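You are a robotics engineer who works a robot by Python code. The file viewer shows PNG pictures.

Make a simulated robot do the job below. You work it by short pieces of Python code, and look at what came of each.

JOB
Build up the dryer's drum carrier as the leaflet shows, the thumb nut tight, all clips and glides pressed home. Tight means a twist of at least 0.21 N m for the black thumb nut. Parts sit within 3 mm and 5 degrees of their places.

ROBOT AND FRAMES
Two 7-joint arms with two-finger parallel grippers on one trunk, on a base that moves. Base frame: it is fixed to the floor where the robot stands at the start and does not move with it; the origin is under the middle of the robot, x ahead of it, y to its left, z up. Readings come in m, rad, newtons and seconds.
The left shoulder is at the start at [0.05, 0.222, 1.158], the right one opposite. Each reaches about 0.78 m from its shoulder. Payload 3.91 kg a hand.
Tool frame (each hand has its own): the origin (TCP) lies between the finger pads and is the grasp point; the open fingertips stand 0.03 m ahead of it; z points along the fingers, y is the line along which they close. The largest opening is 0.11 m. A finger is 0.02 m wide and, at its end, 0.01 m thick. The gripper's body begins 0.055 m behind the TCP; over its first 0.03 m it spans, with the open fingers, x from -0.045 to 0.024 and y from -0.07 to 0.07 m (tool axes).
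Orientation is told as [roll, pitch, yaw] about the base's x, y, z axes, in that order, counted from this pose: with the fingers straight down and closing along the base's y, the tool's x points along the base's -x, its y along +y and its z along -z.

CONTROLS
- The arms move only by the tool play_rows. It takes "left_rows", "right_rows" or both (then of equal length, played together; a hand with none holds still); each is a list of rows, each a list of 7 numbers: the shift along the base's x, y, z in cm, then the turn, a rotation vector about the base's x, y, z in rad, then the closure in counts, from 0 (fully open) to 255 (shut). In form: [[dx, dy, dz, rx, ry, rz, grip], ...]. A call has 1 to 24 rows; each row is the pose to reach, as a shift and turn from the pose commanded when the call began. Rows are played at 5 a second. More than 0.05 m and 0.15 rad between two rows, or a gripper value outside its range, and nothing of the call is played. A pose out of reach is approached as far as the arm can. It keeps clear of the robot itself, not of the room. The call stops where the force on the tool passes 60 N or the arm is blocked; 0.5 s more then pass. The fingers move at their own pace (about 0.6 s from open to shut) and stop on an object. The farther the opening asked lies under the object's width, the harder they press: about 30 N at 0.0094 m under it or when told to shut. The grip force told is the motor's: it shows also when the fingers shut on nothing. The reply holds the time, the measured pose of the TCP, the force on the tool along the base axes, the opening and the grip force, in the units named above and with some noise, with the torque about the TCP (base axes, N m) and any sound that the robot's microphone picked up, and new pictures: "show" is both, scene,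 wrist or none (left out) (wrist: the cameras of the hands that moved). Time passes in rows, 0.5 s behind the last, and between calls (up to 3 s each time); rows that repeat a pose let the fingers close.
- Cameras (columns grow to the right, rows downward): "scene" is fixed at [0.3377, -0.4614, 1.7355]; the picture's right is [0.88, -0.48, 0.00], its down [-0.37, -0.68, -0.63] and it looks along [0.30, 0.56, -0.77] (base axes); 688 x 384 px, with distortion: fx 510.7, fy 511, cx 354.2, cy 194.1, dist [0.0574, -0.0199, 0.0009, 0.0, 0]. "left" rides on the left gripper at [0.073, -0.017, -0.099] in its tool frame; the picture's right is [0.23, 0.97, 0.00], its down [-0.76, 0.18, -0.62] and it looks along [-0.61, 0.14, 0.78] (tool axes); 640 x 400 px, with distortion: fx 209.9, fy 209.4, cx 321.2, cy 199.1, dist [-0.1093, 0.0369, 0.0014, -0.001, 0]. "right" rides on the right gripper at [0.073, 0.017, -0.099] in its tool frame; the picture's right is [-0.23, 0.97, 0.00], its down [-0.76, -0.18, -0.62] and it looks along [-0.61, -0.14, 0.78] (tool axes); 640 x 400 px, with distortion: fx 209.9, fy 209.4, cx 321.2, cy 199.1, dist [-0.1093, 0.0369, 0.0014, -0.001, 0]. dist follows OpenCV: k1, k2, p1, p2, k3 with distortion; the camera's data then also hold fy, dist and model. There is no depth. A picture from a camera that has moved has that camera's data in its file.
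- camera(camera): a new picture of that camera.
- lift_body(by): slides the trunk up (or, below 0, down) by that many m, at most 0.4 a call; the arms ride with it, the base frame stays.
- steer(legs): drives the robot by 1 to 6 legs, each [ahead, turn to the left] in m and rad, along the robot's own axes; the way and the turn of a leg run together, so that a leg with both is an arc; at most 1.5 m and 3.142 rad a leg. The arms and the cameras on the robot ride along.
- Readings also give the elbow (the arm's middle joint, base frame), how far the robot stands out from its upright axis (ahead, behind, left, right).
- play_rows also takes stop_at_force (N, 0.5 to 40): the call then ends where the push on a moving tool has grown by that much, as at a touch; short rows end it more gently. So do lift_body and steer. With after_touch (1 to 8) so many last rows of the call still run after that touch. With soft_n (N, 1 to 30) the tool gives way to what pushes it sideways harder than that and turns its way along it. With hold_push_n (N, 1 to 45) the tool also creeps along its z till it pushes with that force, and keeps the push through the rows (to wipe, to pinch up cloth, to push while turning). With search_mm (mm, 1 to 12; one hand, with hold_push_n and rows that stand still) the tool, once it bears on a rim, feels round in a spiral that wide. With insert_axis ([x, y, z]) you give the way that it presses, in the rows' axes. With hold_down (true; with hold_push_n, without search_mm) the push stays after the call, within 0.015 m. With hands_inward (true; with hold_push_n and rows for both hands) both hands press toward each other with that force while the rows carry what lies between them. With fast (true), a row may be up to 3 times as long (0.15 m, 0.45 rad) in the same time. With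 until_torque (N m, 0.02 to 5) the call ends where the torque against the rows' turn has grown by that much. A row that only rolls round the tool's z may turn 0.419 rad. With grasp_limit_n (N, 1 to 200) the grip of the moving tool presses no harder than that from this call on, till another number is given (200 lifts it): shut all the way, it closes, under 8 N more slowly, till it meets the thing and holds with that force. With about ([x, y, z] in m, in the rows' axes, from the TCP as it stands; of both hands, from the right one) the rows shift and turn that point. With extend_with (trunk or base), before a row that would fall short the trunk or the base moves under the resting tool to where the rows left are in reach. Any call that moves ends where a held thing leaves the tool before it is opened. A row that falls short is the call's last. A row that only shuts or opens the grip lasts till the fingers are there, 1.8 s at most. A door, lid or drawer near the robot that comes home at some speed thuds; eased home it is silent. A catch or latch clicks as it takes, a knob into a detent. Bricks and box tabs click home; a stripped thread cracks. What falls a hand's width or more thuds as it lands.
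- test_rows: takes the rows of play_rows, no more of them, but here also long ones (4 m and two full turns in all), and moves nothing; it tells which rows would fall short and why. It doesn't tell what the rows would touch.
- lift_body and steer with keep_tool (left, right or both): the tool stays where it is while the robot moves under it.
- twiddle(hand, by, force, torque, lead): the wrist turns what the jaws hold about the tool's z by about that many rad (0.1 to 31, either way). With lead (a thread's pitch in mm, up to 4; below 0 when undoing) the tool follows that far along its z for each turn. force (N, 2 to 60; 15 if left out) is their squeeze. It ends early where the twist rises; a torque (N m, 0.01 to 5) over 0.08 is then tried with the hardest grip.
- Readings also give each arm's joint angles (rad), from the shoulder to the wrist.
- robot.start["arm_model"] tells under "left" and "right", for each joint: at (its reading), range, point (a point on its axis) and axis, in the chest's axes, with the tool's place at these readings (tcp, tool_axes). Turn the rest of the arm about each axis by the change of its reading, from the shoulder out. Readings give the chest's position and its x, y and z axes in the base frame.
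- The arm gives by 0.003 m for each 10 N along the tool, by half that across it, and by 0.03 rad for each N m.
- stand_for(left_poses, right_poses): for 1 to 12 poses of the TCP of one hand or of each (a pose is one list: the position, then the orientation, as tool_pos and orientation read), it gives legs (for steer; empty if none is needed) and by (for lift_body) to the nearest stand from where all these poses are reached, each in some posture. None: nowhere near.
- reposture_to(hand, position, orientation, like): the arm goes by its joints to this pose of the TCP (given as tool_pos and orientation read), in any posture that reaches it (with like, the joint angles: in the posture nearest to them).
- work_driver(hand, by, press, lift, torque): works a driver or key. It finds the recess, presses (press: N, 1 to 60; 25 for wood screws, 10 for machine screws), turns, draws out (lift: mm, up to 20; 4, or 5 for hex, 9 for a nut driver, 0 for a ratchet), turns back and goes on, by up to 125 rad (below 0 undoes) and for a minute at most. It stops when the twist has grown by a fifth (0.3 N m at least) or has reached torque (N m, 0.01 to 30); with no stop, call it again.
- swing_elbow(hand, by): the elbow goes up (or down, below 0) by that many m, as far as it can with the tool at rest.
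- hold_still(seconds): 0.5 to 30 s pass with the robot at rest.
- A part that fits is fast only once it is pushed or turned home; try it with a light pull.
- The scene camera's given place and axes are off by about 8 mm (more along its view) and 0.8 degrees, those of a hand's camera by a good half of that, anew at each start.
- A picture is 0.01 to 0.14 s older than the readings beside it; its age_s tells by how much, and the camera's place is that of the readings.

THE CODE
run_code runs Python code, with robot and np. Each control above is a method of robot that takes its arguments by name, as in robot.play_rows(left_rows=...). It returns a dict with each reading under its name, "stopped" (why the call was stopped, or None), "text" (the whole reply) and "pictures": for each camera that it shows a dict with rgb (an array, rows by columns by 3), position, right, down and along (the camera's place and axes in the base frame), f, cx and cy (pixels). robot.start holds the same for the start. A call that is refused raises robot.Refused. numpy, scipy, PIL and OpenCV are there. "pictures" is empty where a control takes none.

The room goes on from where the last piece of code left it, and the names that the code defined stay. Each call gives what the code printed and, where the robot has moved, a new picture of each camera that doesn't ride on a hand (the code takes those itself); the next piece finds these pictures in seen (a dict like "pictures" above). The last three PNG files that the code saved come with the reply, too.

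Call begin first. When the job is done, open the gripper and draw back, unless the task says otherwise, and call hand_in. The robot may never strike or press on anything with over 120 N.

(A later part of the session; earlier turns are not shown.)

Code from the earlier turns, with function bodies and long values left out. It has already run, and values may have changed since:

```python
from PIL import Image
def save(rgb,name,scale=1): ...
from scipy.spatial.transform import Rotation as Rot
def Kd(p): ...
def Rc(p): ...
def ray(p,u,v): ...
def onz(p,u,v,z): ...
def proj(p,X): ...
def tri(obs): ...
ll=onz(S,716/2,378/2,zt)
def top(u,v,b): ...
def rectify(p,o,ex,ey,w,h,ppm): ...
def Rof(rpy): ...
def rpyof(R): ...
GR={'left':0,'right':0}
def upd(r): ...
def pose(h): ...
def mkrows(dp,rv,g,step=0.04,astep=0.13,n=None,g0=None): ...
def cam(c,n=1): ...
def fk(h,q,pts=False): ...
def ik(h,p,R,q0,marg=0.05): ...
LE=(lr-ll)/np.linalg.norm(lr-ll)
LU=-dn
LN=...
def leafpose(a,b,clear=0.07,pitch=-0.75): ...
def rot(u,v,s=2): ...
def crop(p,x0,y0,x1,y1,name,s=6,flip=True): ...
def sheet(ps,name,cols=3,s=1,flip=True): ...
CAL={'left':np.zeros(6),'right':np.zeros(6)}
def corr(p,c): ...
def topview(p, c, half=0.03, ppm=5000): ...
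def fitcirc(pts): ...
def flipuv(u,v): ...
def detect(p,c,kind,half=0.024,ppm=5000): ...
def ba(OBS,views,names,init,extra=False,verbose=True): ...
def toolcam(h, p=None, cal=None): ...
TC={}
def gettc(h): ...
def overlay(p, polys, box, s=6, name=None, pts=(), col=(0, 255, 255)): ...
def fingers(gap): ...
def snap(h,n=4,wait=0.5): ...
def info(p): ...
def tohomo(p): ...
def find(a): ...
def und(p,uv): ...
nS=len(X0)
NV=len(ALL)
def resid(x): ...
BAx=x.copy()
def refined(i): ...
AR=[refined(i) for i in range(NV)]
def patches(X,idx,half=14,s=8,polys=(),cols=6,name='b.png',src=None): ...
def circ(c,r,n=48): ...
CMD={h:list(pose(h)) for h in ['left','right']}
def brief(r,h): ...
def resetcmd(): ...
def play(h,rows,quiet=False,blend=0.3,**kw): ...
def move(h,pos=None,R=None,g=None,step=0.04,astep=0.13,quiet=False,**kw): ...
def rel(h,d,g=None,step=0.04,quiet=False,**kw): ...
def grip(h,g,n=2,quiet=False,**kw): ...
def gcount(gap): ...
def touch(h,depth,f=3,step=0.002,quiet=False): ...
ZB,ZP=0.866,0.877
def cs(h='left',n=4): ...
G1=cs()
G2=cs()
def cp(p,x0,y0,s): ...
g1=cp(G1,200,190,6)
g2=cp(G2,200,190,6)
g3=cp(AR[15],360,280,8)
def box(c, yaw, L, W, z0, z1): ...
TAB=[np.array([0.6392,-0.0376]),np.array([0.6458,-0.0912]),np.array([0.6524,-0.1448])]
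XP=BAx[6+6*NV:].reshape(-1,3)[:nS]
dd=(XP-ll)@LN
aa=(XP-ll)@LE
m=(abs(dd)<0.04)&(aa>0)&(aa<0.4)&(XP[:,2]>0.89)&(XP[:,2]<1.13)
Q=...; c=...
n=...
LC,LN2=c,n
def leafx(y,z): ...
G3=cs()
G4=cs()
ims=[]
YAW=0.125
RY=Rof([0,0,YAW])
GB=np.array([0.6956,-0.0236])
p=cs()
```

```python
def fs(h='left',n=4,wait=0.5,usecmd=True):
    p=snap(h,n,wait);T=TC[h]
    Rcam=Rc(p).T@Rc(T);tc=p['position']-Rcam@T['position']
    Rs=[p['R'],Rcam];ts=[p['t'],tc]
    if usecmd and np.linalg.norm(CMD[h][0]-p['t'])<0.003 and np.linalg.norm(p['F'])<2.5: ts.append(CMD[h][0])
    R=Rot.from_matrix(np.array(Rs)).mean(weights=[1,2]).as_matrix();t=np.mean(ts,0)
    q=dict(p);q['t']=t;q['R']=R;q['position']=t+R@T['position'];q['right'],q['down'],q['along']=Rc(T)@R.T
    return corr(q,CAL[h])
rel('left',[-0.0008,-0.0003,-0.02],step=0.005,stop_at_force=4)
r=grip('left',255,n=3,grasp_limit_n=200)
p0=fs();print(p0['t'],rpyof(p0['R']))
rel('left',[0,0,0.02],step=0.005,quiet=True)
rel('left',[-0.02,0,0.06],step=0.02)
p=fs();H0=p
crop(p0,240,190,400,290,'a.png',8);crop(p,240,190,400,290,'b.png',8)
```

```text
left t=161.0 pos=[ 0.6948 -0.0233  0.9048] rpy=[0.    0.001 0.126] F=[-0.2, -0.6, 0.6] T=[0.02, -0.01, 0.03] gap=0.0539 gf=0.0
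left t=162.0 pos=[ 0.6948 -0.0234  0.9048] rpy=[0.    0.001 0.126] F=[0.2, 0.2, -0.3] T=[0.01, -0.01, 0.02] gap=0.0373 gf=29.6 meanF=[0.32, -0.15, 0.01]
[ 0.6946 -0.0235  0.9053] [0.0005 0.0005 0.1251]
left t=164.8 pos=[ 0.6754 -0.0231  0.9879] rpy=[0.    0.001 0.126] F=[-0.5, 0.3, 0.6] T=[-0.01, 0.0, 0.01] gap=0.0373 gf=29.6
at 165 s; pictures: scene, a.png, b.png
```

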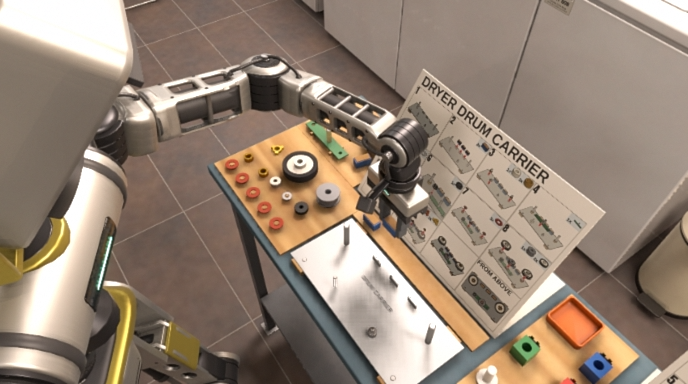

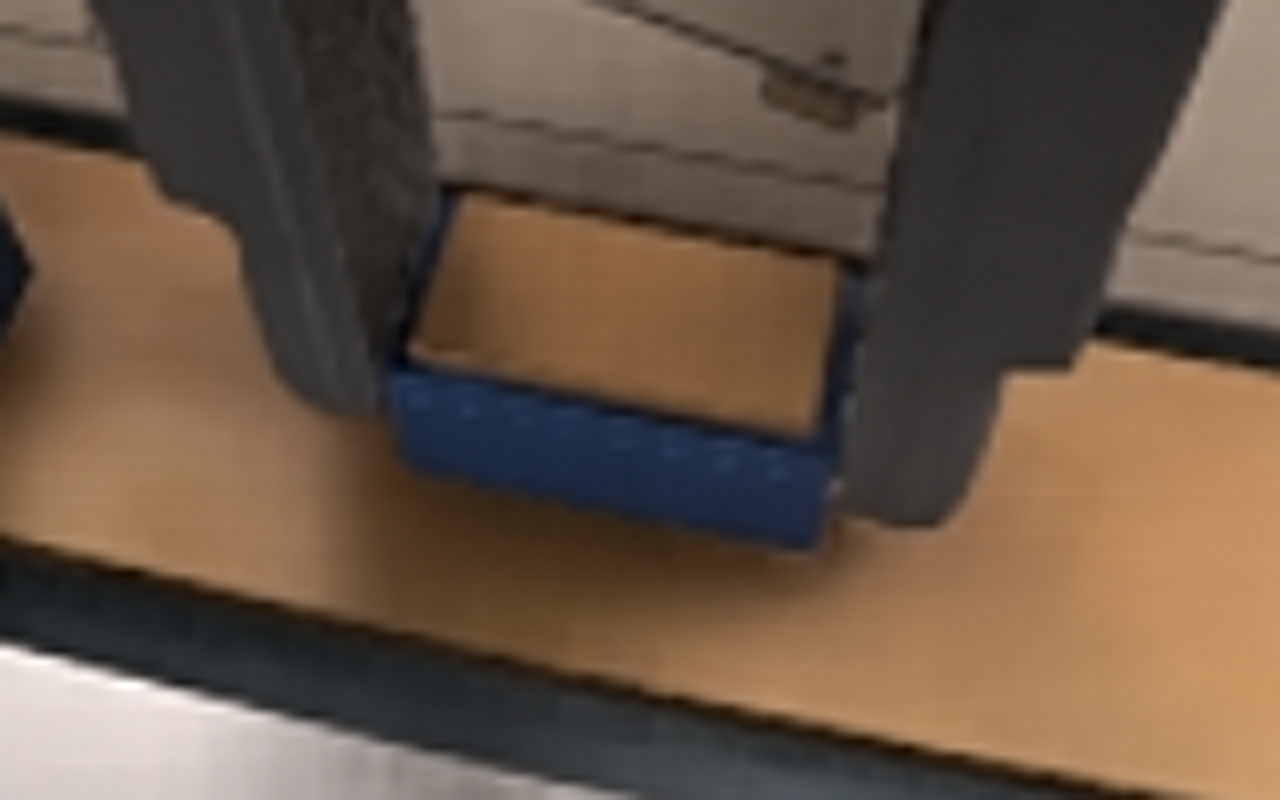

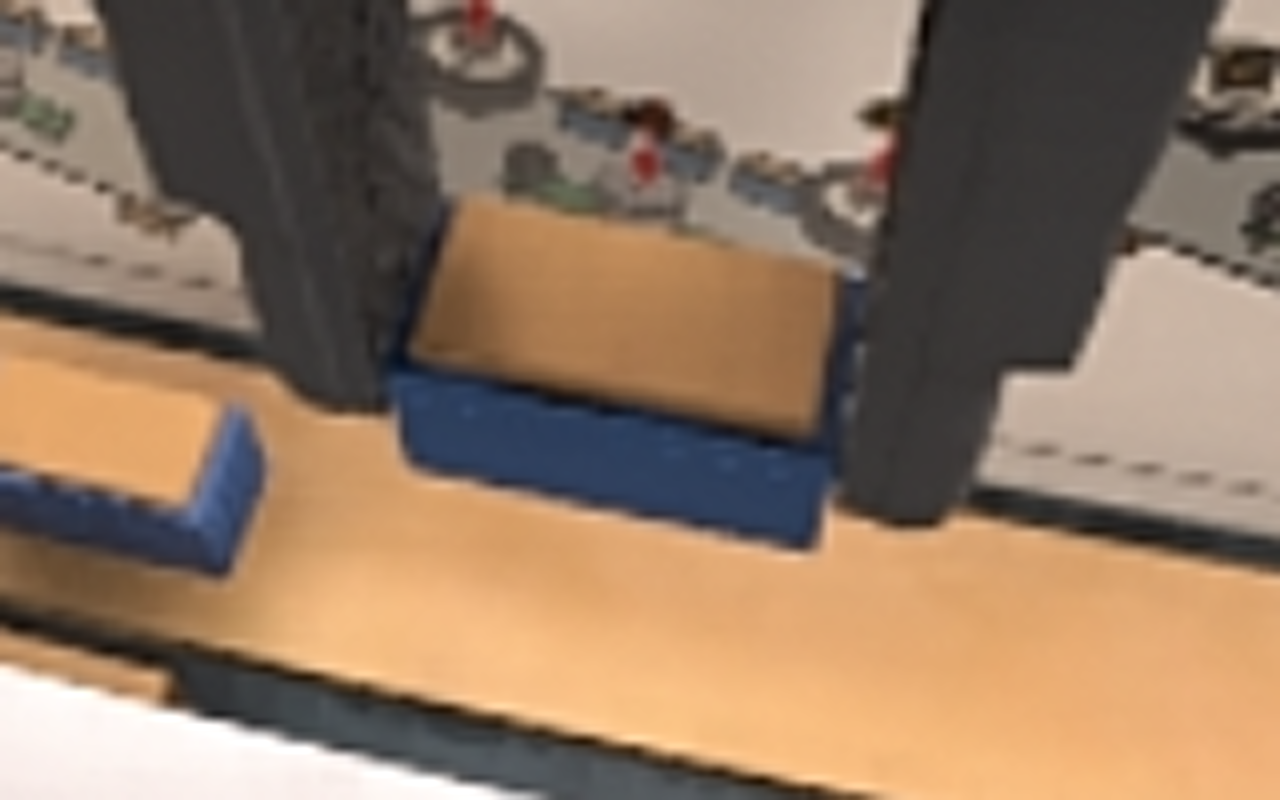

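```python
def test(h,pos,R):
    p,Rn=CMD[h];row=list((np.array(pos)-p)*100)+list(Rot.from_matrix(R@Rn.T).as_rotvec())+[GR[h]]
    print(robot.test_rows(**{h+'_rows':[[float(x) for x in row]]})['text'])
move('left',pos=[0.58,-0.06,1.12],R=RY,quiet=True)
RRv=Rof([0,-1.57,1.1]);RLv=Rof([-1.1,0,-0.3])
print(RLv[:,2],RRv[:,2])
test('right',[0.46,-0.29,1.10],RRv);test('left',[0.53,-0.155,1.12],RLv)
```

```text
[-0.2634 -0.8514 -0.4536] [ 0.4536  0.8912 -0.0008]
right hand would fall short: row 1 (row 1: joint 7 at its end (1 is at the shoulder); short by 0.096 m and 0.995 rad; another posture of the arm reaches the last pose; with extend_with the robot looks for a place from which the rows are in reach)
every row is in reach
at 167 s; pictures: scene
```

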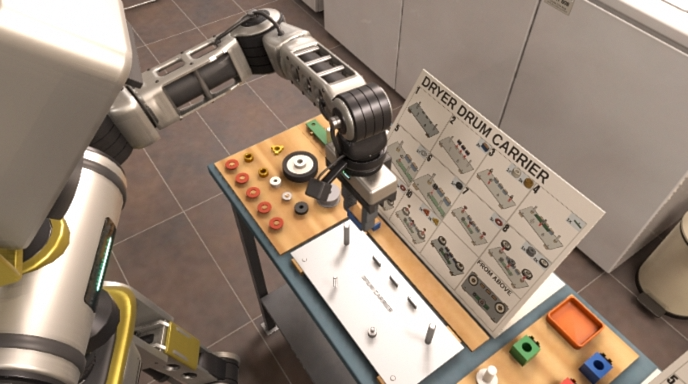

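```python
for pos,rpy in [([0.47,-0.29,1.10],[1.4,0,-0.2]),([0.47,-0.29,1.10],[1.57,-0.6,-0.3]),([0.46,-0.29,1.10],[0,-1.57,0.6])]:
    R=Rof(rpy);print(rpy,R[:,2],R[:,0]);test('right',pos,R)
for pos,rpy in [([0.53,-0.17,1.10],[-1.3,0,-0.3]),([0.53,-0.17,1.10],[-1.4,0,-0.5]),([0.53,-0.17,1.10],[-1.57,0,-0.2])]:
    R=Rof(rpy);print(rpy,R[:,2]);test('left',pos,R)
```

```text
[1.4, 0, -0.2] [ 0.1958  0.9658 -0.17  ] [-0.9801  0.1987  0.    ]
every row is in reach
[1.57, -0.6, -0.3] [ 0.2959  0.9552 -0.0007] [-0.7885  0.2439 -0.5646]
right hand would fall short: row 1 (row 1: joint 6, 7 at its end (1 is at the shoulder); short by 0.006 m and 0.052 rad; another posture of the arm reaches the last pose; with extend_with the robot looks for a place from which the rows are in reach)
[0, -1.57, 0.6] [ 0.8253  0.5646 -0.0008] [-0.0007 -0.0004 -1.    ]
every row is in reach
[-1.3, 0, -0.3] [-0.2848 -0.9205 -0.2675]
every row is in reach
[-1.4, 0, -0.5] [-0.4724 -0.8648 -0.17  ]
every row is in reach
[-1.57, 0, -0.2] [-0.1987 -0.9801 -0.0008]
every row is in reach
at 167 s; pictures: scene
```

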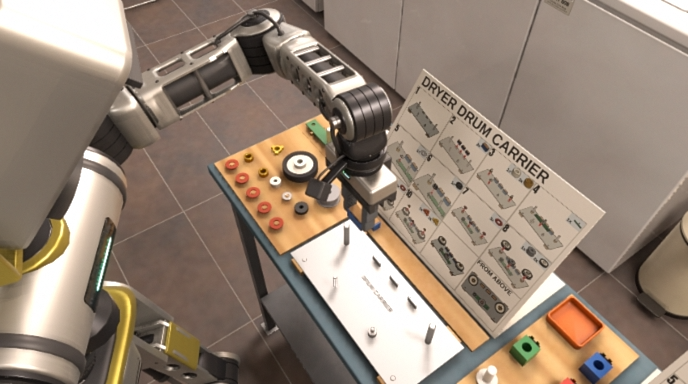

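```python
RHOME=(CMD['right'][0].copy(),CMD['right'][1].copy())
move('right',pos=[0.46,-0.30,1.13],R=Rof([1.4,0,-0.2]))
move('left',pos=[0.50,-0.16,1.11],R=Rof([-1.57,0,-0.4]))
move('left',pos=[0.485,-0.205,1.11],R=Rof([-1.57,0,-0.4]),step=0.015,stop_at_force=5)
p=cam('right',6);pl=cam('left',3)
save(p['rgb'][::-1,::-1].copy(),'a.png',2)
crop(p,260,200,400,320,'b.png',9)
```

```text
right t=169.5 pos=[ 0.4606 -0.2997  1.13  ] rpy=[ 1.401 -0.002 -0.197] F=[0.2, 0.5, 0.3] T=[-0.01, 0.02, -0.03] gap=0.1099 gf=0.1
left t=172.5 pos=[ 0.5004 -0.1587  1.1094] rpy=[-1.573  0.002 -0.395] F=[-0.3, -0.4, 0.5] T=[-0.02, 0.0, -0.02] gap=0.0373 gf=30.4
left t=174.9 pos=[ 0.4848 -0.207   1.1096] rpy=[-1.569  0.001 -0.404] F=[0.3, 0.1, 0.2] T=[0.01, 0.02, 0.02] gap=0.0373 gf=30.7
at 175 s; pictures: scene, a.png, b.png
```

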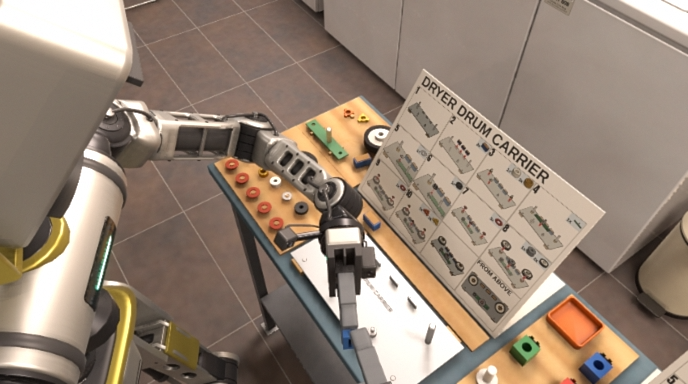

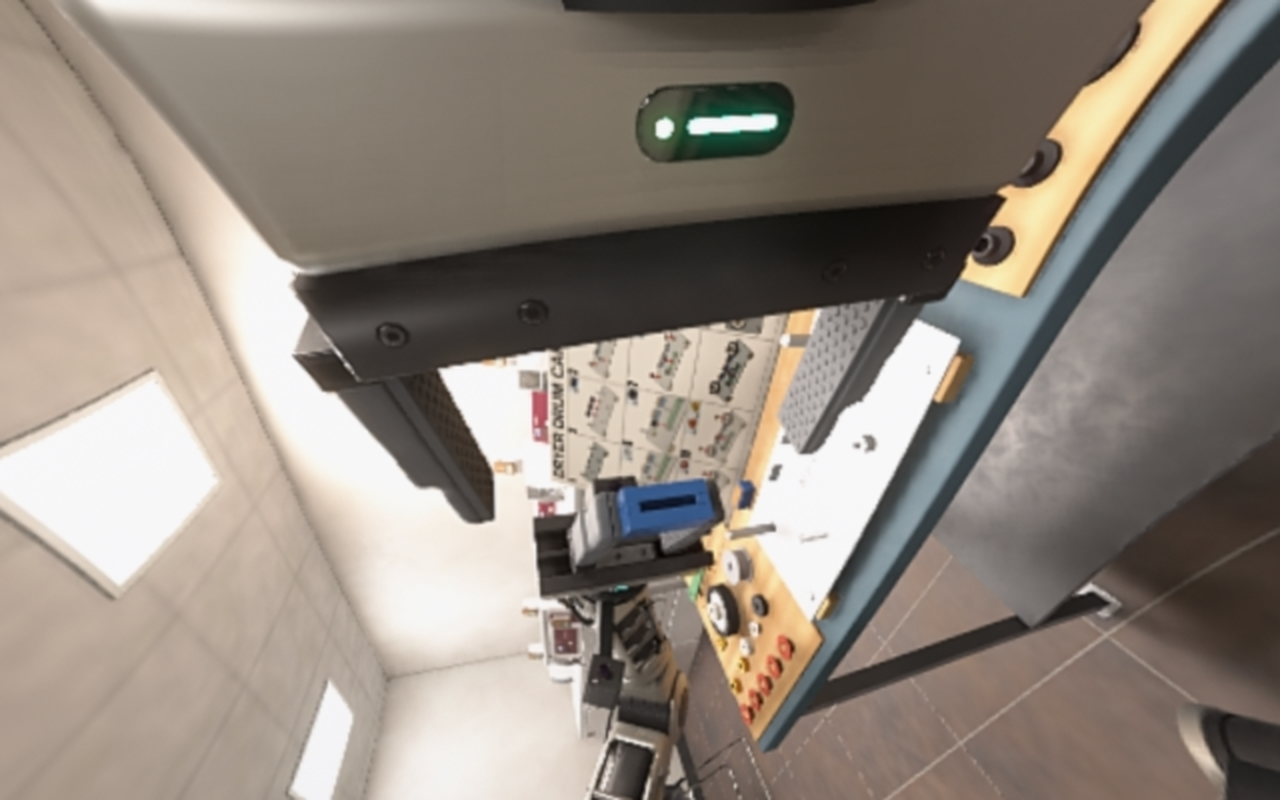

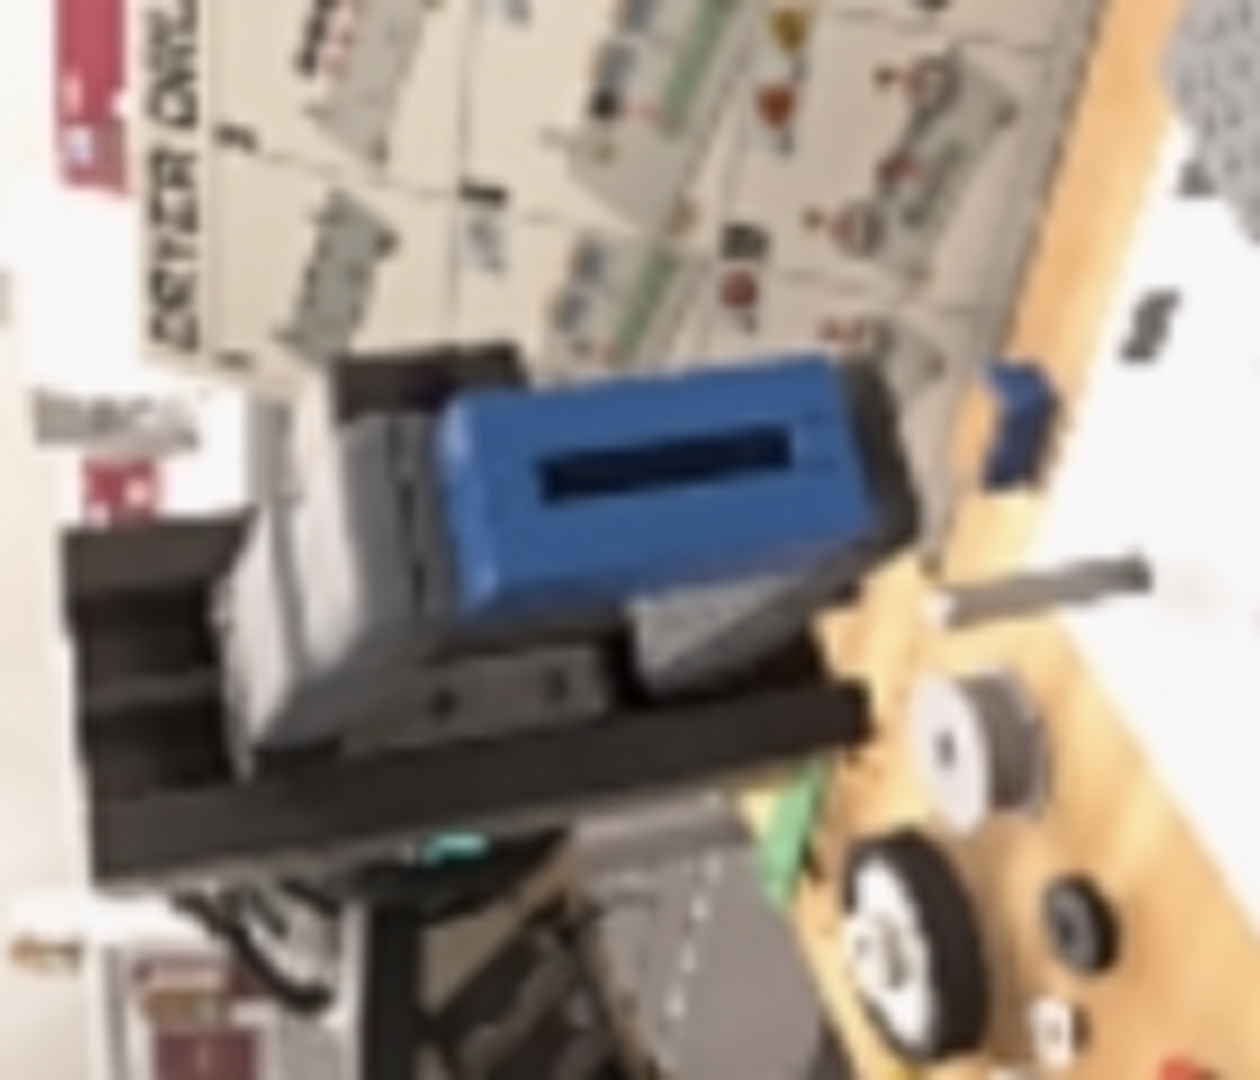

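```python
move('left',pos=[0.52,-0.14,1.11],R=Rof([-1.57,0,-0.4]),quiet=True)
move('right',pos=RHOME[0],R=RHOME[1],quiet=True)
move('left',pos=[0.62,-0.09,1.03],R=RY,quiet=True)
EX=np.array([np.cos(YAW),np.sin(YAW),0]);EY=np.array([-np.sin(YAW),np.cos(YAW),0])
T2=np.array([0.6435,-0.0915,0])
move('left',pos=T2+0.010*EX+[0,0,0.96],R=RY,quiet=True)
move('left',pos=T2+0.010*EX+[0,0,0.936],R=RY,step=0.01)
p=fs();print(p['t'],rpyof(p['R']));H1=p
crop(p,230,200,410,300,'a.png',8)
tcam=toolcam('left',H0);g=cp(tcam,240,190,8)
for n,(u,v,z) in dict(bl=(405,465,0.0393),br=(815,548,0.0393),NL=(408,352,0.0193),NR=(810,437,0.0193),FR=(838,266,0.0193),FL=(460,194,0.0193)).items(): print(n,onz(*g(u,v),z))
```

```text
left t=183.1 pos=[ 0.6525 -0.09    0.9356] rpy=[0.001 0.001 0.126] F=[-0.3, 0.6, 0.4] T=[0.0, -0.01, -0.03] gap=0.0373 gf=30.3
[ 0.6525 -0.0902  0.9357] [ 0.0026 -0.0002  0.1241]
bl [0.0088 0.0192 0.0393]
br [ 0.0085 -0.0187  0.0393]
NL [0.0078 0.0171 0.0193]
NR [ 0.0081 -0.0164  0.0193]
FR [-0.0084 -0.0162  0.0193]
FL [-0.0085  0.0174  0.0193]
at 184 s; pictures: scene, a.png
```

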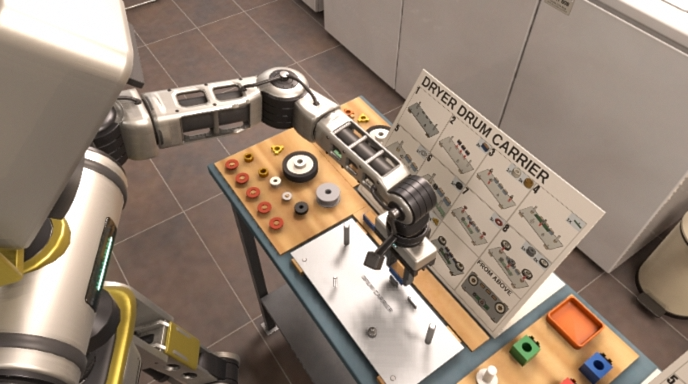

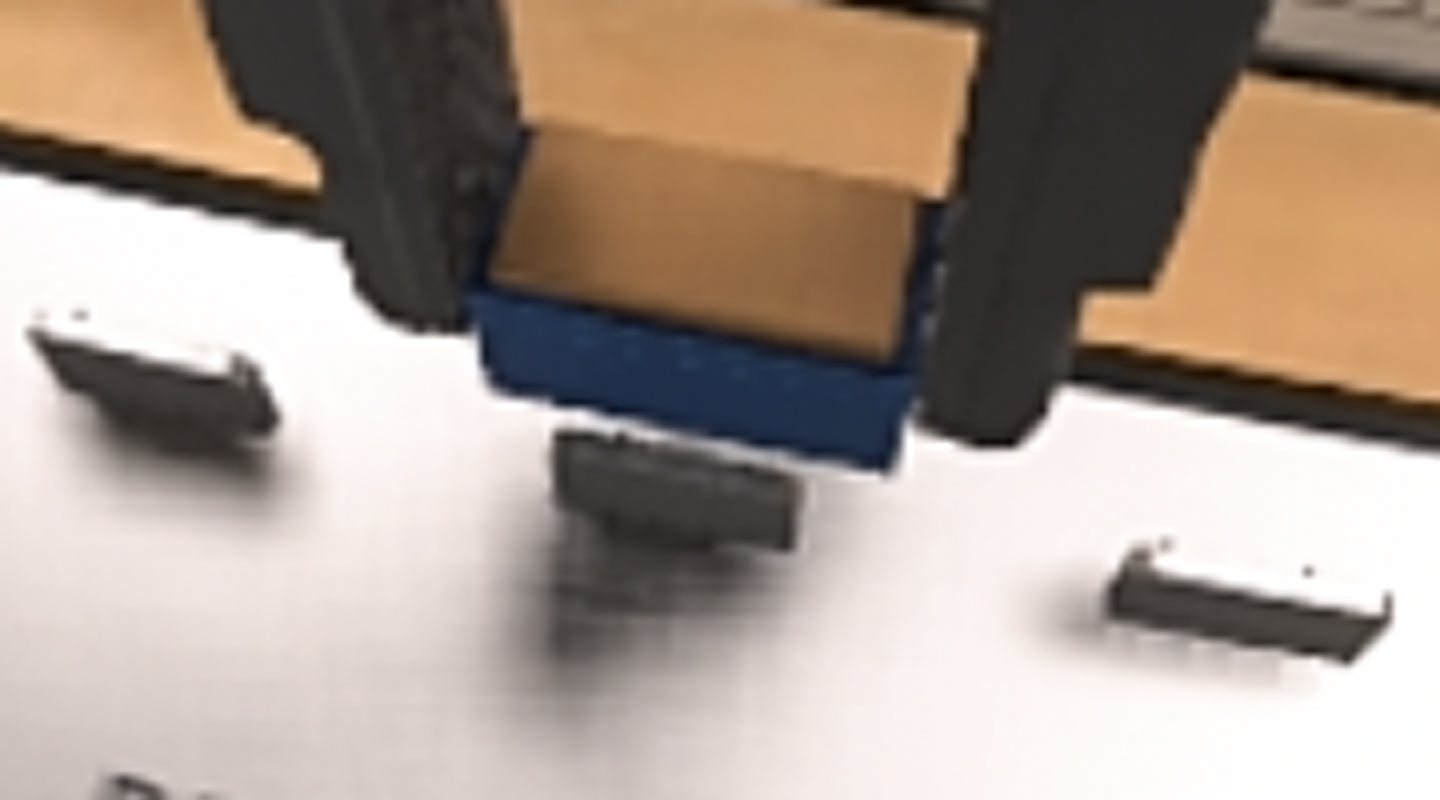

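```python
def loc(X,t): d=np.array(X)-t;return np.array([d@EX,d@EY])*1000
g=cp(H1,230,200,8)
for z in [0.877,0.878]:
    print(z,[loc(onz(*g(u,v),z),H1['t']).round(1) for u,v in [(72,390),(268,436),(556,503),(793,550),(1108,610),(1350,662)]])
for z in [0.888,0.889,0.890,0.891]:
    print(z,[loc(onz(*g(u,v),z),H1['t']).round(1) for u,v in [(28,330),(560,430),(800,475),(1390,615)]])
```

```text
0.877 [array([-11. ,  66.7]), array([-10.9,  44.4]), array([-11. ,  13.5]), array([-10.5, -10.5]), array([-10. , -41.4]), array([-10.5, -64.7])]
0.878 [array([-11.4,  66.2]), array([-11.3,  44. ]), array([-11.4,  13.3]), array([-10.9, -10.6]), array([-10.4, -41.2]), array([-10.9, -64.4])]
0.888 [array([-10.1,  68.4]), array([-7.9, 13.1]), array([ -7.4, -10.1]), array([ -9.6, -64.9])]
0.889 [array([-10.5,  67.9]), array([-8.4, 12.9]), array([ -7.8, -10.2]), array([-10. , -64.6])]
0.89 [array([-10.9,  67.3]), array([-8.8, 12.7]), array([ -8.2, -10.2]), array([-10.4, -64.3])]
0.891 [array([-11.4,  66.7]), array([-9.2, 12.5]), array([ -8.6, -10.3]), array([-10.9, -63.9])]
at 184 s; pictures: none, as the robot has not moved
```

```python
rel('left',-0.0097*EX+0.001*EY,step=0.005,quiet=True)
p=fs();print(p['t'],loc(p['t'],H1['t']));crop(p,230,200,410,300,'a.png',8)
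r=rel('left',[0,0,-0.021],step=0.001,stop_at_force=5)
p=fs();print(p['t'],p['F']);crop(p,230,200,410,300,'b.png',8)
```

```text
[ 0.6424 -0.0908  0.936 ] [-10.1167   0.6998]
left t=189.3 pos=[ 0.6439 -0.0919  0.9176] rpy=[-0.001  0.     0.126] F=[-0.4, -0.2, 4.5] T=[0.02, 0.03, 0.02] gap=0.0373 gf=29.8 | heard: snap
[ 0.644  -0.0916  0.9176] [0.43 0.56 4.53]
at 190 s; pictures: scene, a.png, b.png
```

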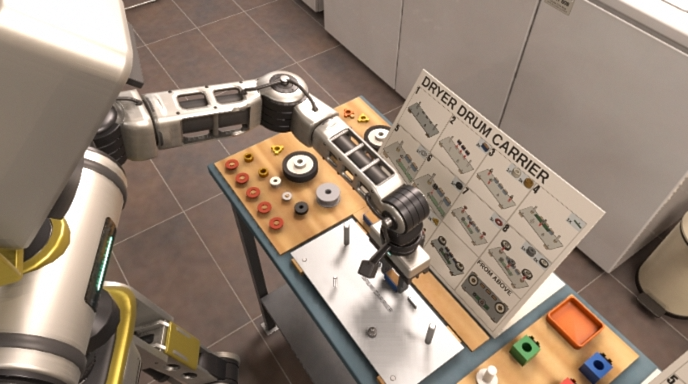

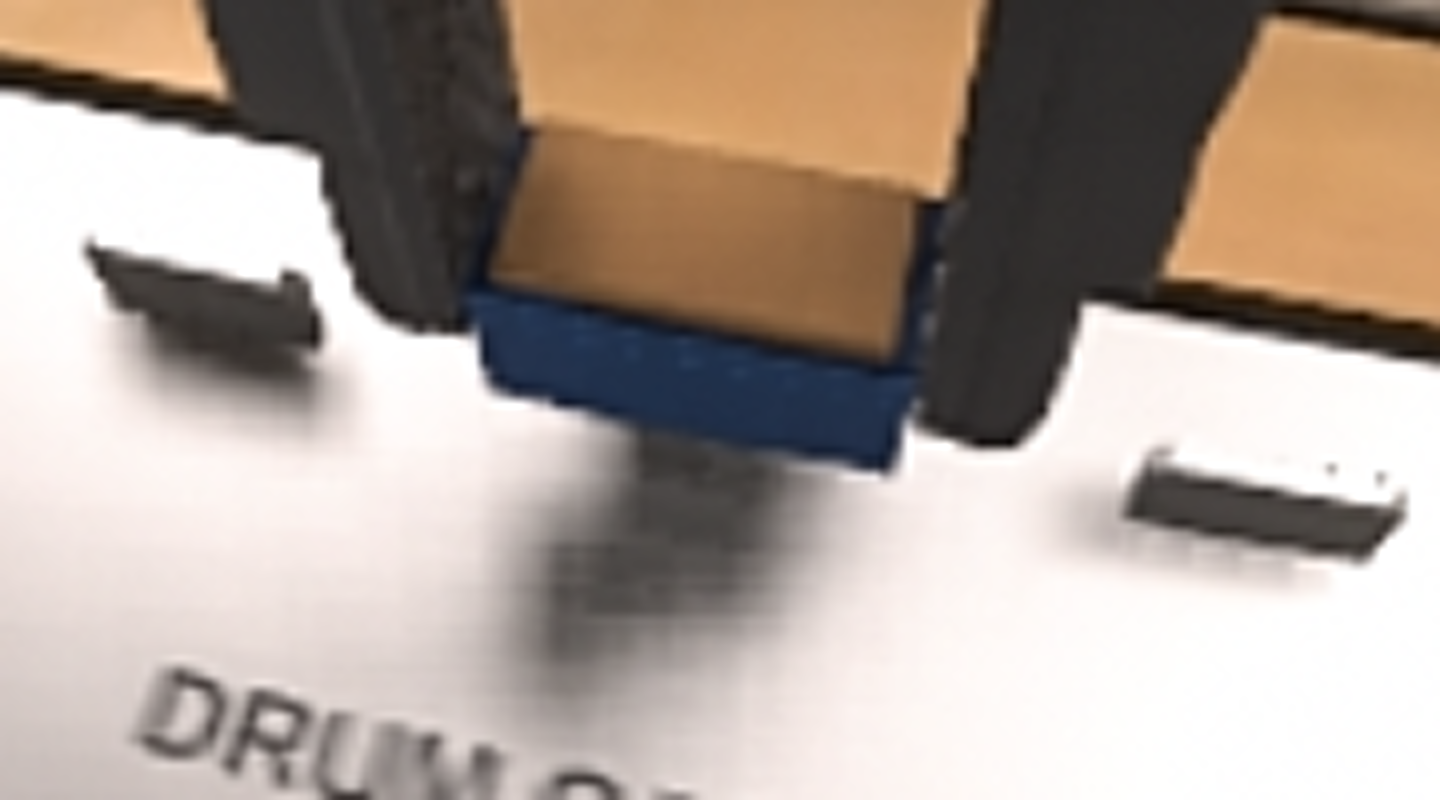

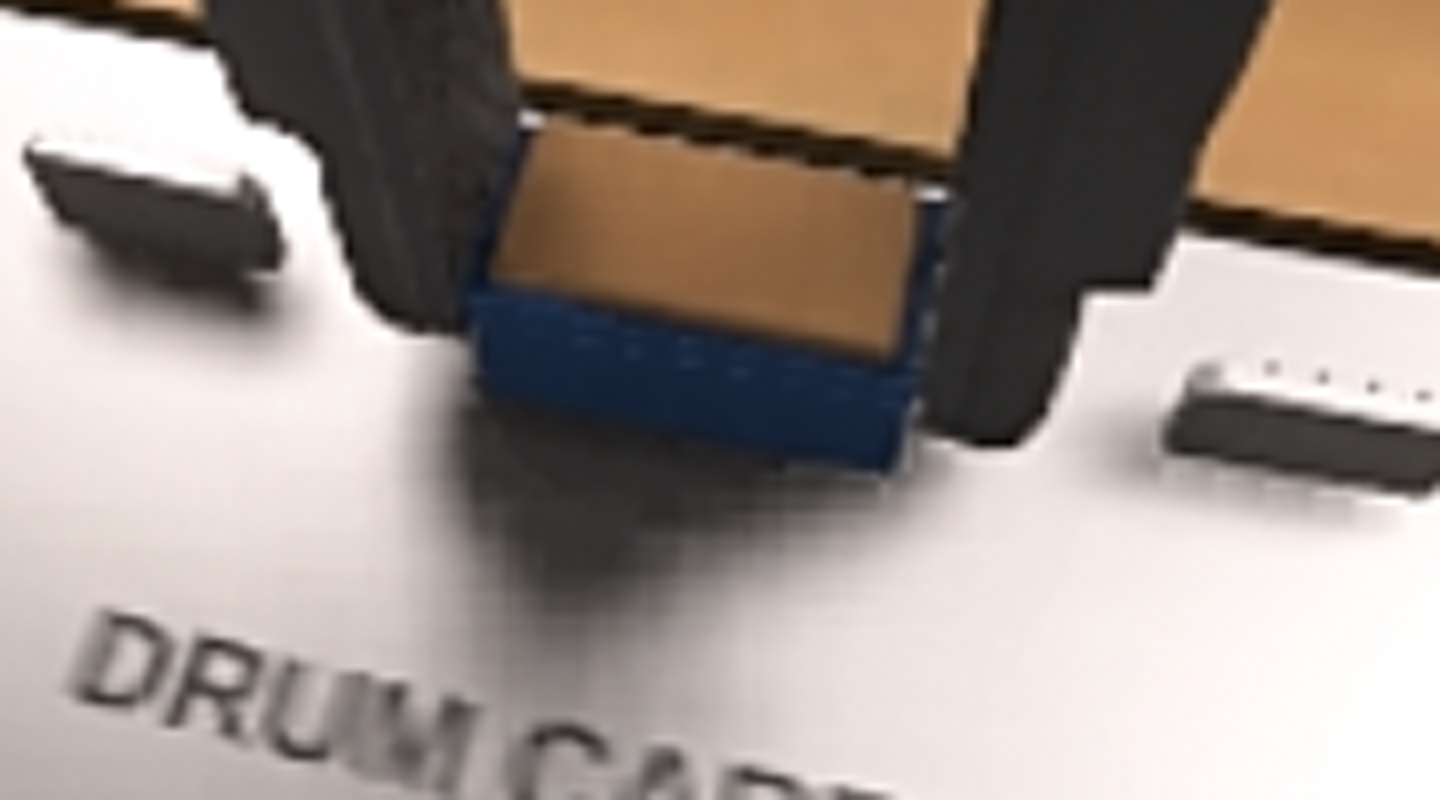

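```python
def st(h='left',sec=0.5):
    r=upd(robot.hold_still(seconds=sec));print('  z',r[h+'_tool_pos'],'meanF',r[h+'_mean force'],'gap',r[h+'_finger_gap'],[l for l in r['text'].split('\n') if 'heard' in l]);return r
for i in range(3):
    r=play('left',[[0,0,-0.15,0,0,0,255]]*3)
r=play('left',[[0,0,0.3,0,0,0,255],[0,0,0.55,0,0,0,255],[0,0,0.55,0,0,0,255],[0,0,0.55,0,0,0,255]])
r=play('left',[[0,0,0.2,0,0,0,255]]*3)
```

```text
left t=190.5 pos=[ 0.644  -0.092   0.9177] rpy=[-0.001  0.     0.126] F=[-1.2, 2.0, 8.2] T=[-0.01, 0.04, -0.02] gap=0.0373 gf=29.7 meanF=[-0.67, 1.75, 8.04]
!! off target by [ 0.001  -0.0014  0.0057] [-0.0025 -0.0022  0.0011]
left t=191.2 pos=[ 0.644  -0.092   0.9177] rpy=[-0.002 -0.002  0.126] F=[1.2, 1.4, 8.9] T=[0.03, 0.07, 0.0] gap=0.0373 gf=29.7 meanF=[0.94, 0.59, 9.03]
left t=191.9 pos=[ 0.644  -0.092   0.9177] rpy=[-0.002 -0.002  0.126] F=[1.8, 2.1, 12.1] T=[0.05, 0.1, -0.03] gap=0.0373 gf=29.9 meanF=[1.22, 0.99, 11.2]
left t=192.8 pos=[ 0.644  -0.092   0.9177] rpy=[0.    0.    0.126] F=[-0.9, 1.4, 4.2] T=[-0.02, 0.01, -0.01] gap=0.0373 gf=29.8 meanF=[-0.08, 0.73, 4.01]
!! off target by [ 0.     0.    -0.006] [ 0.0009  0.0011 -0.002 ]
left t=193.5 pos=[ 0.644  -0.092   0.9177] rpy=[-0.001 -0.001  0.124] F=[-0.4, 0.1, -0.5] T=[-0.02, -0.03, -0.01] gap=0.0373 gf=30.4 meanF=[0.44, 0.13, -0.27]
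at 194 s; pictures: scene
```

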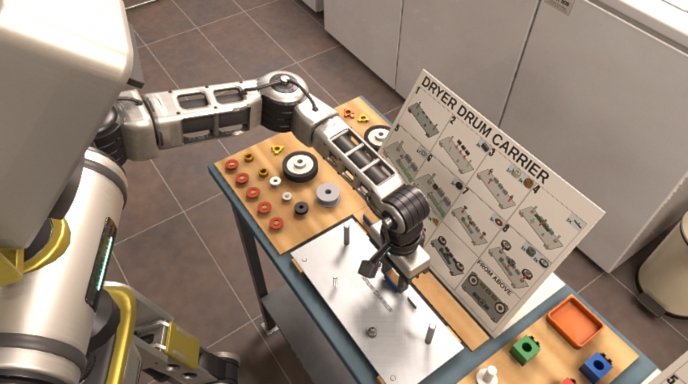

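```python
def raw(h,d,g=None,n=3,**kw):
    g=GR[h] if g is None else g
    d=np.array(d,float)*100;k=max(1,int(np.ceil(np.linalg.norm(d)/0.2)))
    rows=[[float(x) for x in d*(i+1)/k]+[0,0,0,g] for i in range(k)]+[[float(x) for x in d]+[0,0,0,g]]*n
    r=upd(robot.play_rows(**{h+'_rows':rows},**kw));GR[h]=g;brief(r,h)
    CMD[h][0]=CMD[h][0]+d/100
    return r
resetcmd()
raw('left',[0,0,0.002]);raw('left',[0,0,-0.002])
resetcmd()
grip('left',gcount(0.046))
rel('left',[0,0,0.02],step=0.01,quiet=True)
p=fs();crop(p,230,200,410,300,'a.png',8)
rel('left',[0,0,0.05],quiet=True)
# to the next glide
GA=np.array([0.6785,0.0562,0])
move('left',pos=GA+[0,0,0.99],R=RY,g=gcount(0.054),quiet=True)
move('left',pos=GA+[0,0,0.925],R=RY,step=0.02)
p=fs();print(p['t'])
overlay(p,box(GA,YAW,0.038,0.0175,ZB,ZB+0.018)+box(GA,YAW,0.0335,0.0163,ZB+0.0199,ZB+0.02)[:1],(240,190,400,290),s=8,name='b.png');
```

```text
left t=194.4 pos=[ 0.6441 -0.092   0.9177] rpy=[-0.001 -0.001  0.124] F=[-0.8, -0.2, -7.7] T=[-0.08, -0.06, -0.01] gap=0.0373 gf=30.3 meanF=[-0.7, -0.85, -7.52] | heard: pop
left t=195.3 pos=[ 0.6438 -0.0916  0.9192] rpy=[0.002 0.001 0.126] F=[0.0, -0.5, -0.8] T=[-0.01, -0.05, 0.02] gap=0.0373 gf=30.1 meanF=[0.26, 0.32, -0.41]
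left t=196.1 pos=[ 0.6437 -0.0916  0.9191] rpy=[0.001 0.    0.124] F=[-0.7, -0.4, -0.2] T=[0.0, 0.03, 0.02] gap=0.0463 gf=0.0 meanF=[0.15, -0.07, -0.19]
left t=200.8 pos=[0.6772 0.0586 0.9248] rpy=[0.002 0.001 0.126] F=[0.5, -0.8, 0.7] T=[0.02, 0.0, -0.01] gap=0.0536 gf=0.0
[0.6776 0.0575 0.9254]
at 201 s; pictures: scene, a.png, b.png
```

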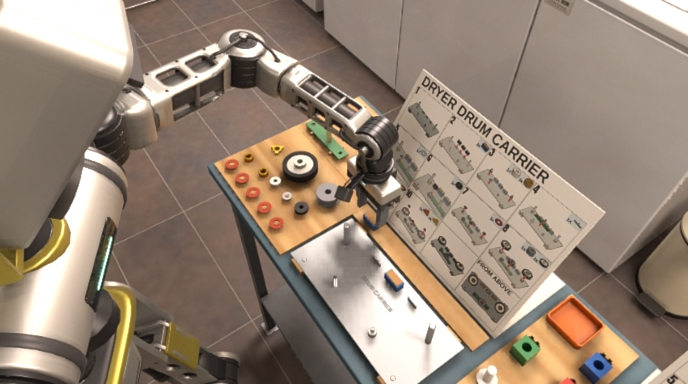

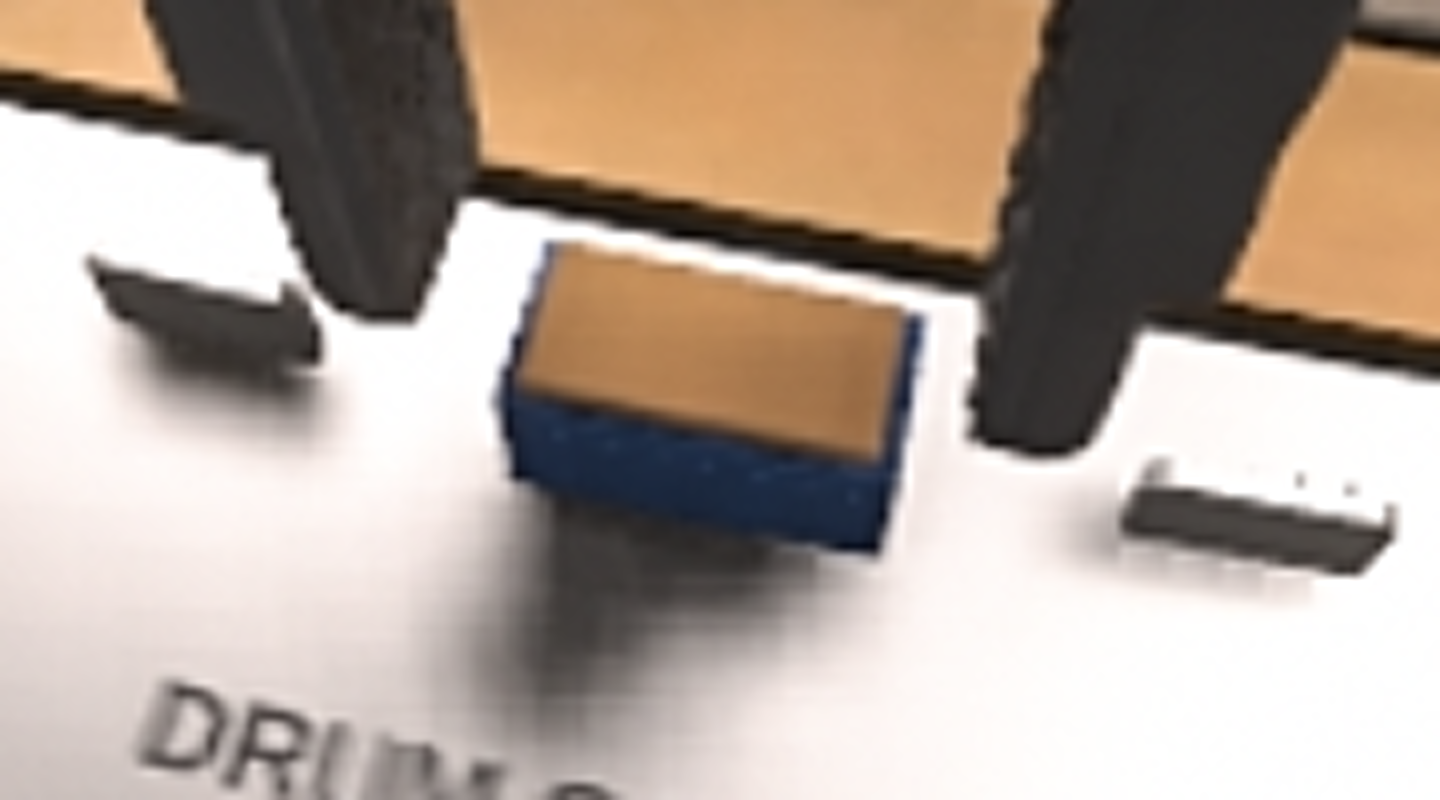

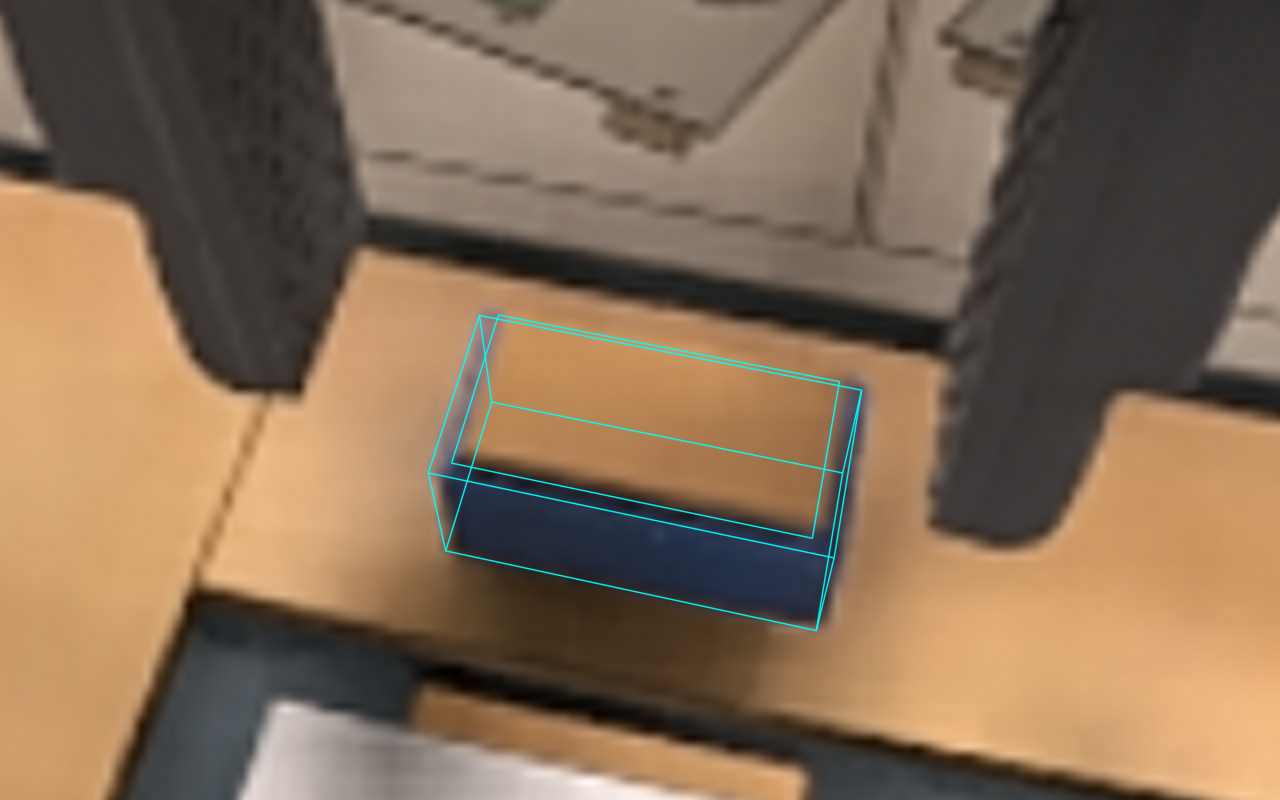

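```python
GAp=p
rel('left',[0,0,0.065],quiet=True)
T2=np.array([0.644,-0.0918,0])
move('left',pos=T2+[0,0,0.99],R=RY,g=235,quiet=True)
move('left',pos=T2+[0,0,0.936],R=RY,step=0.02)
r=rel('left',[0,0,-0.016],step=0.001,stop_at_force=14)
st()
rel('left',[0,0,0.02],step=0.01,quiet=True)
p=fs();crop(p,230,200,410,300,'a.png',8)
```

```text
left t=204.5 pos=[ 0.6468 -0.0927  0.9332] rpy=[ 0.002 -0.001  0.126] F=[0.2, 0.3, -0.6] T=[-0.05, 0.01, -0.02] gap=0.0087 gf=0.1
left t=207.9 pos=[ 0.6444 -0.0928  0.9307] rpy=[ 0.002 -0.001  0.126] F=[0.7, 0.4, 2.5] T=[0.0, 0.01, 0.0] gap=0.0087 gf=0.0 STOPPED: stopped in row 15 (left hand): the force on the tool changed by as much as was asked; the commanded pose now lies on the row's line, as far along as the tool got | heard: snap
  z [0.6444, -0.0928, 0.9307] meanF [-0.23, 0.24, 2.76] gap 0.0087 []
at 210 s; pictures: scene, a.png
```

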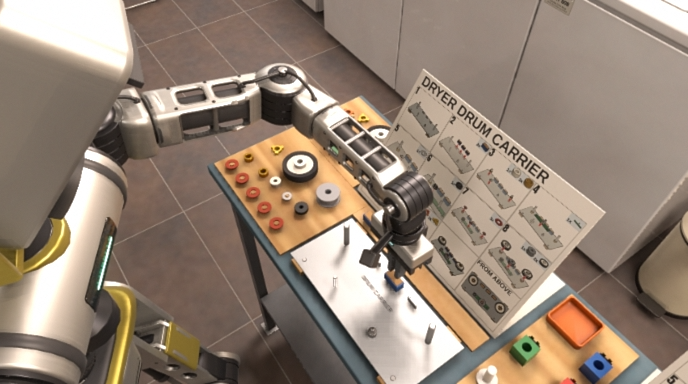

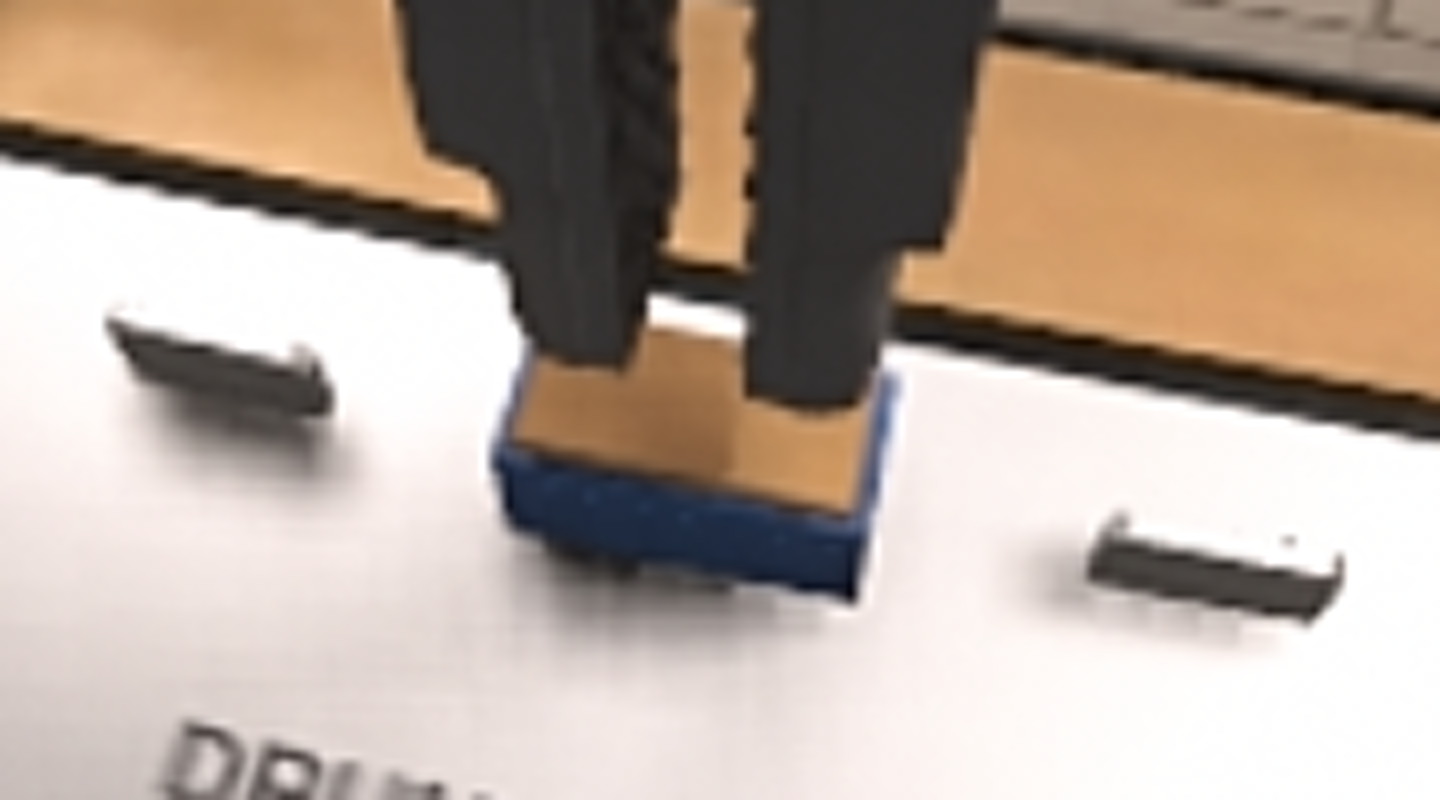

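```python
rel('left',[0,0,0.045],quiet=True)
GA=GA+0.0005*EX
move('left',pos=GA+[0,0,0.99],R=RY,g=gcount(0.054),quiet=True)
move('left',pos=GA+[0,0,0.925],R=RY,step=0.02,quiet=True)
move('left',pos=GA+[0,0,0.905],R=RY,step=0.005,stop_at_force=4)
r=grip('left',255,n=3)
p0=fs();print(p0['t'],rpyof(p0['R']))
rel('left',[0,0,0.02],step=0.005,quiet=True)
rel('left',[-0.01,0,0.07],step=0.03,quiet=True)
T1=T2+0.0542*EY
move('left',pos=T1+0.010*EX+[0,0,0.995],R=RY,quiet=True)
move('left',pos=T1+0.010*EX+[0,0,0.96],R=RY,quiet=True)
move('left',pos=T1+0.010*EX+[0,0,0.936],R=RY,step=0.01)
p=fs();print(p['t'],rpyof(p['R']));H1=p
zb=p['t'][2]-(p0['t'][2]-ZB)
overlay(p,box(T1,YAW,0.024,0.003,0.8775,0.890)+box(p['t'],YAW,0.038,0.0175,zb,zb+0.018)[:1]+box(p['t'],YAW,0.0335,0.0163,zb+0.0199,zb+0.02)[:1],(230,200,410,300),s=8,name='a.png');
```

```text
left t=214.3 pos=[0.6793 0.0572 0.9039] rpy=[-0.002 -0.003  0.123] F=[0.1, -0.9, 0.3] T=[0.03, 0.04, 0.02] gap=0.0538 gf=0.0
left t=215.3 pos=[0.6794 0.0571 0.9038] rpy=[-0.002 -0.003  0.123] F=[0.3, 0.1, -0.3] T=[-0.02, -0.01, -0.02] gap=0.0374 gf=29.9 meanF=[0.13, -0.18, -0.01]
[0.6794 0.0565 0.9037] [-0.0014 -0.003   0.1227]
left t=221.1 pos=[ 0.6487 -0.0362  0.9352] rpy=[0.    0.003 0.125] F=[-0.5, 0.8, -0.8] T=[0.0, -0.05, -0.01] gap=0.0374 gf=29.9
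[ 0.6482 -0.0366  0.9352] [0.0002 0.0017 0.1234]
at 222 s; pictures: scene, a.png
```

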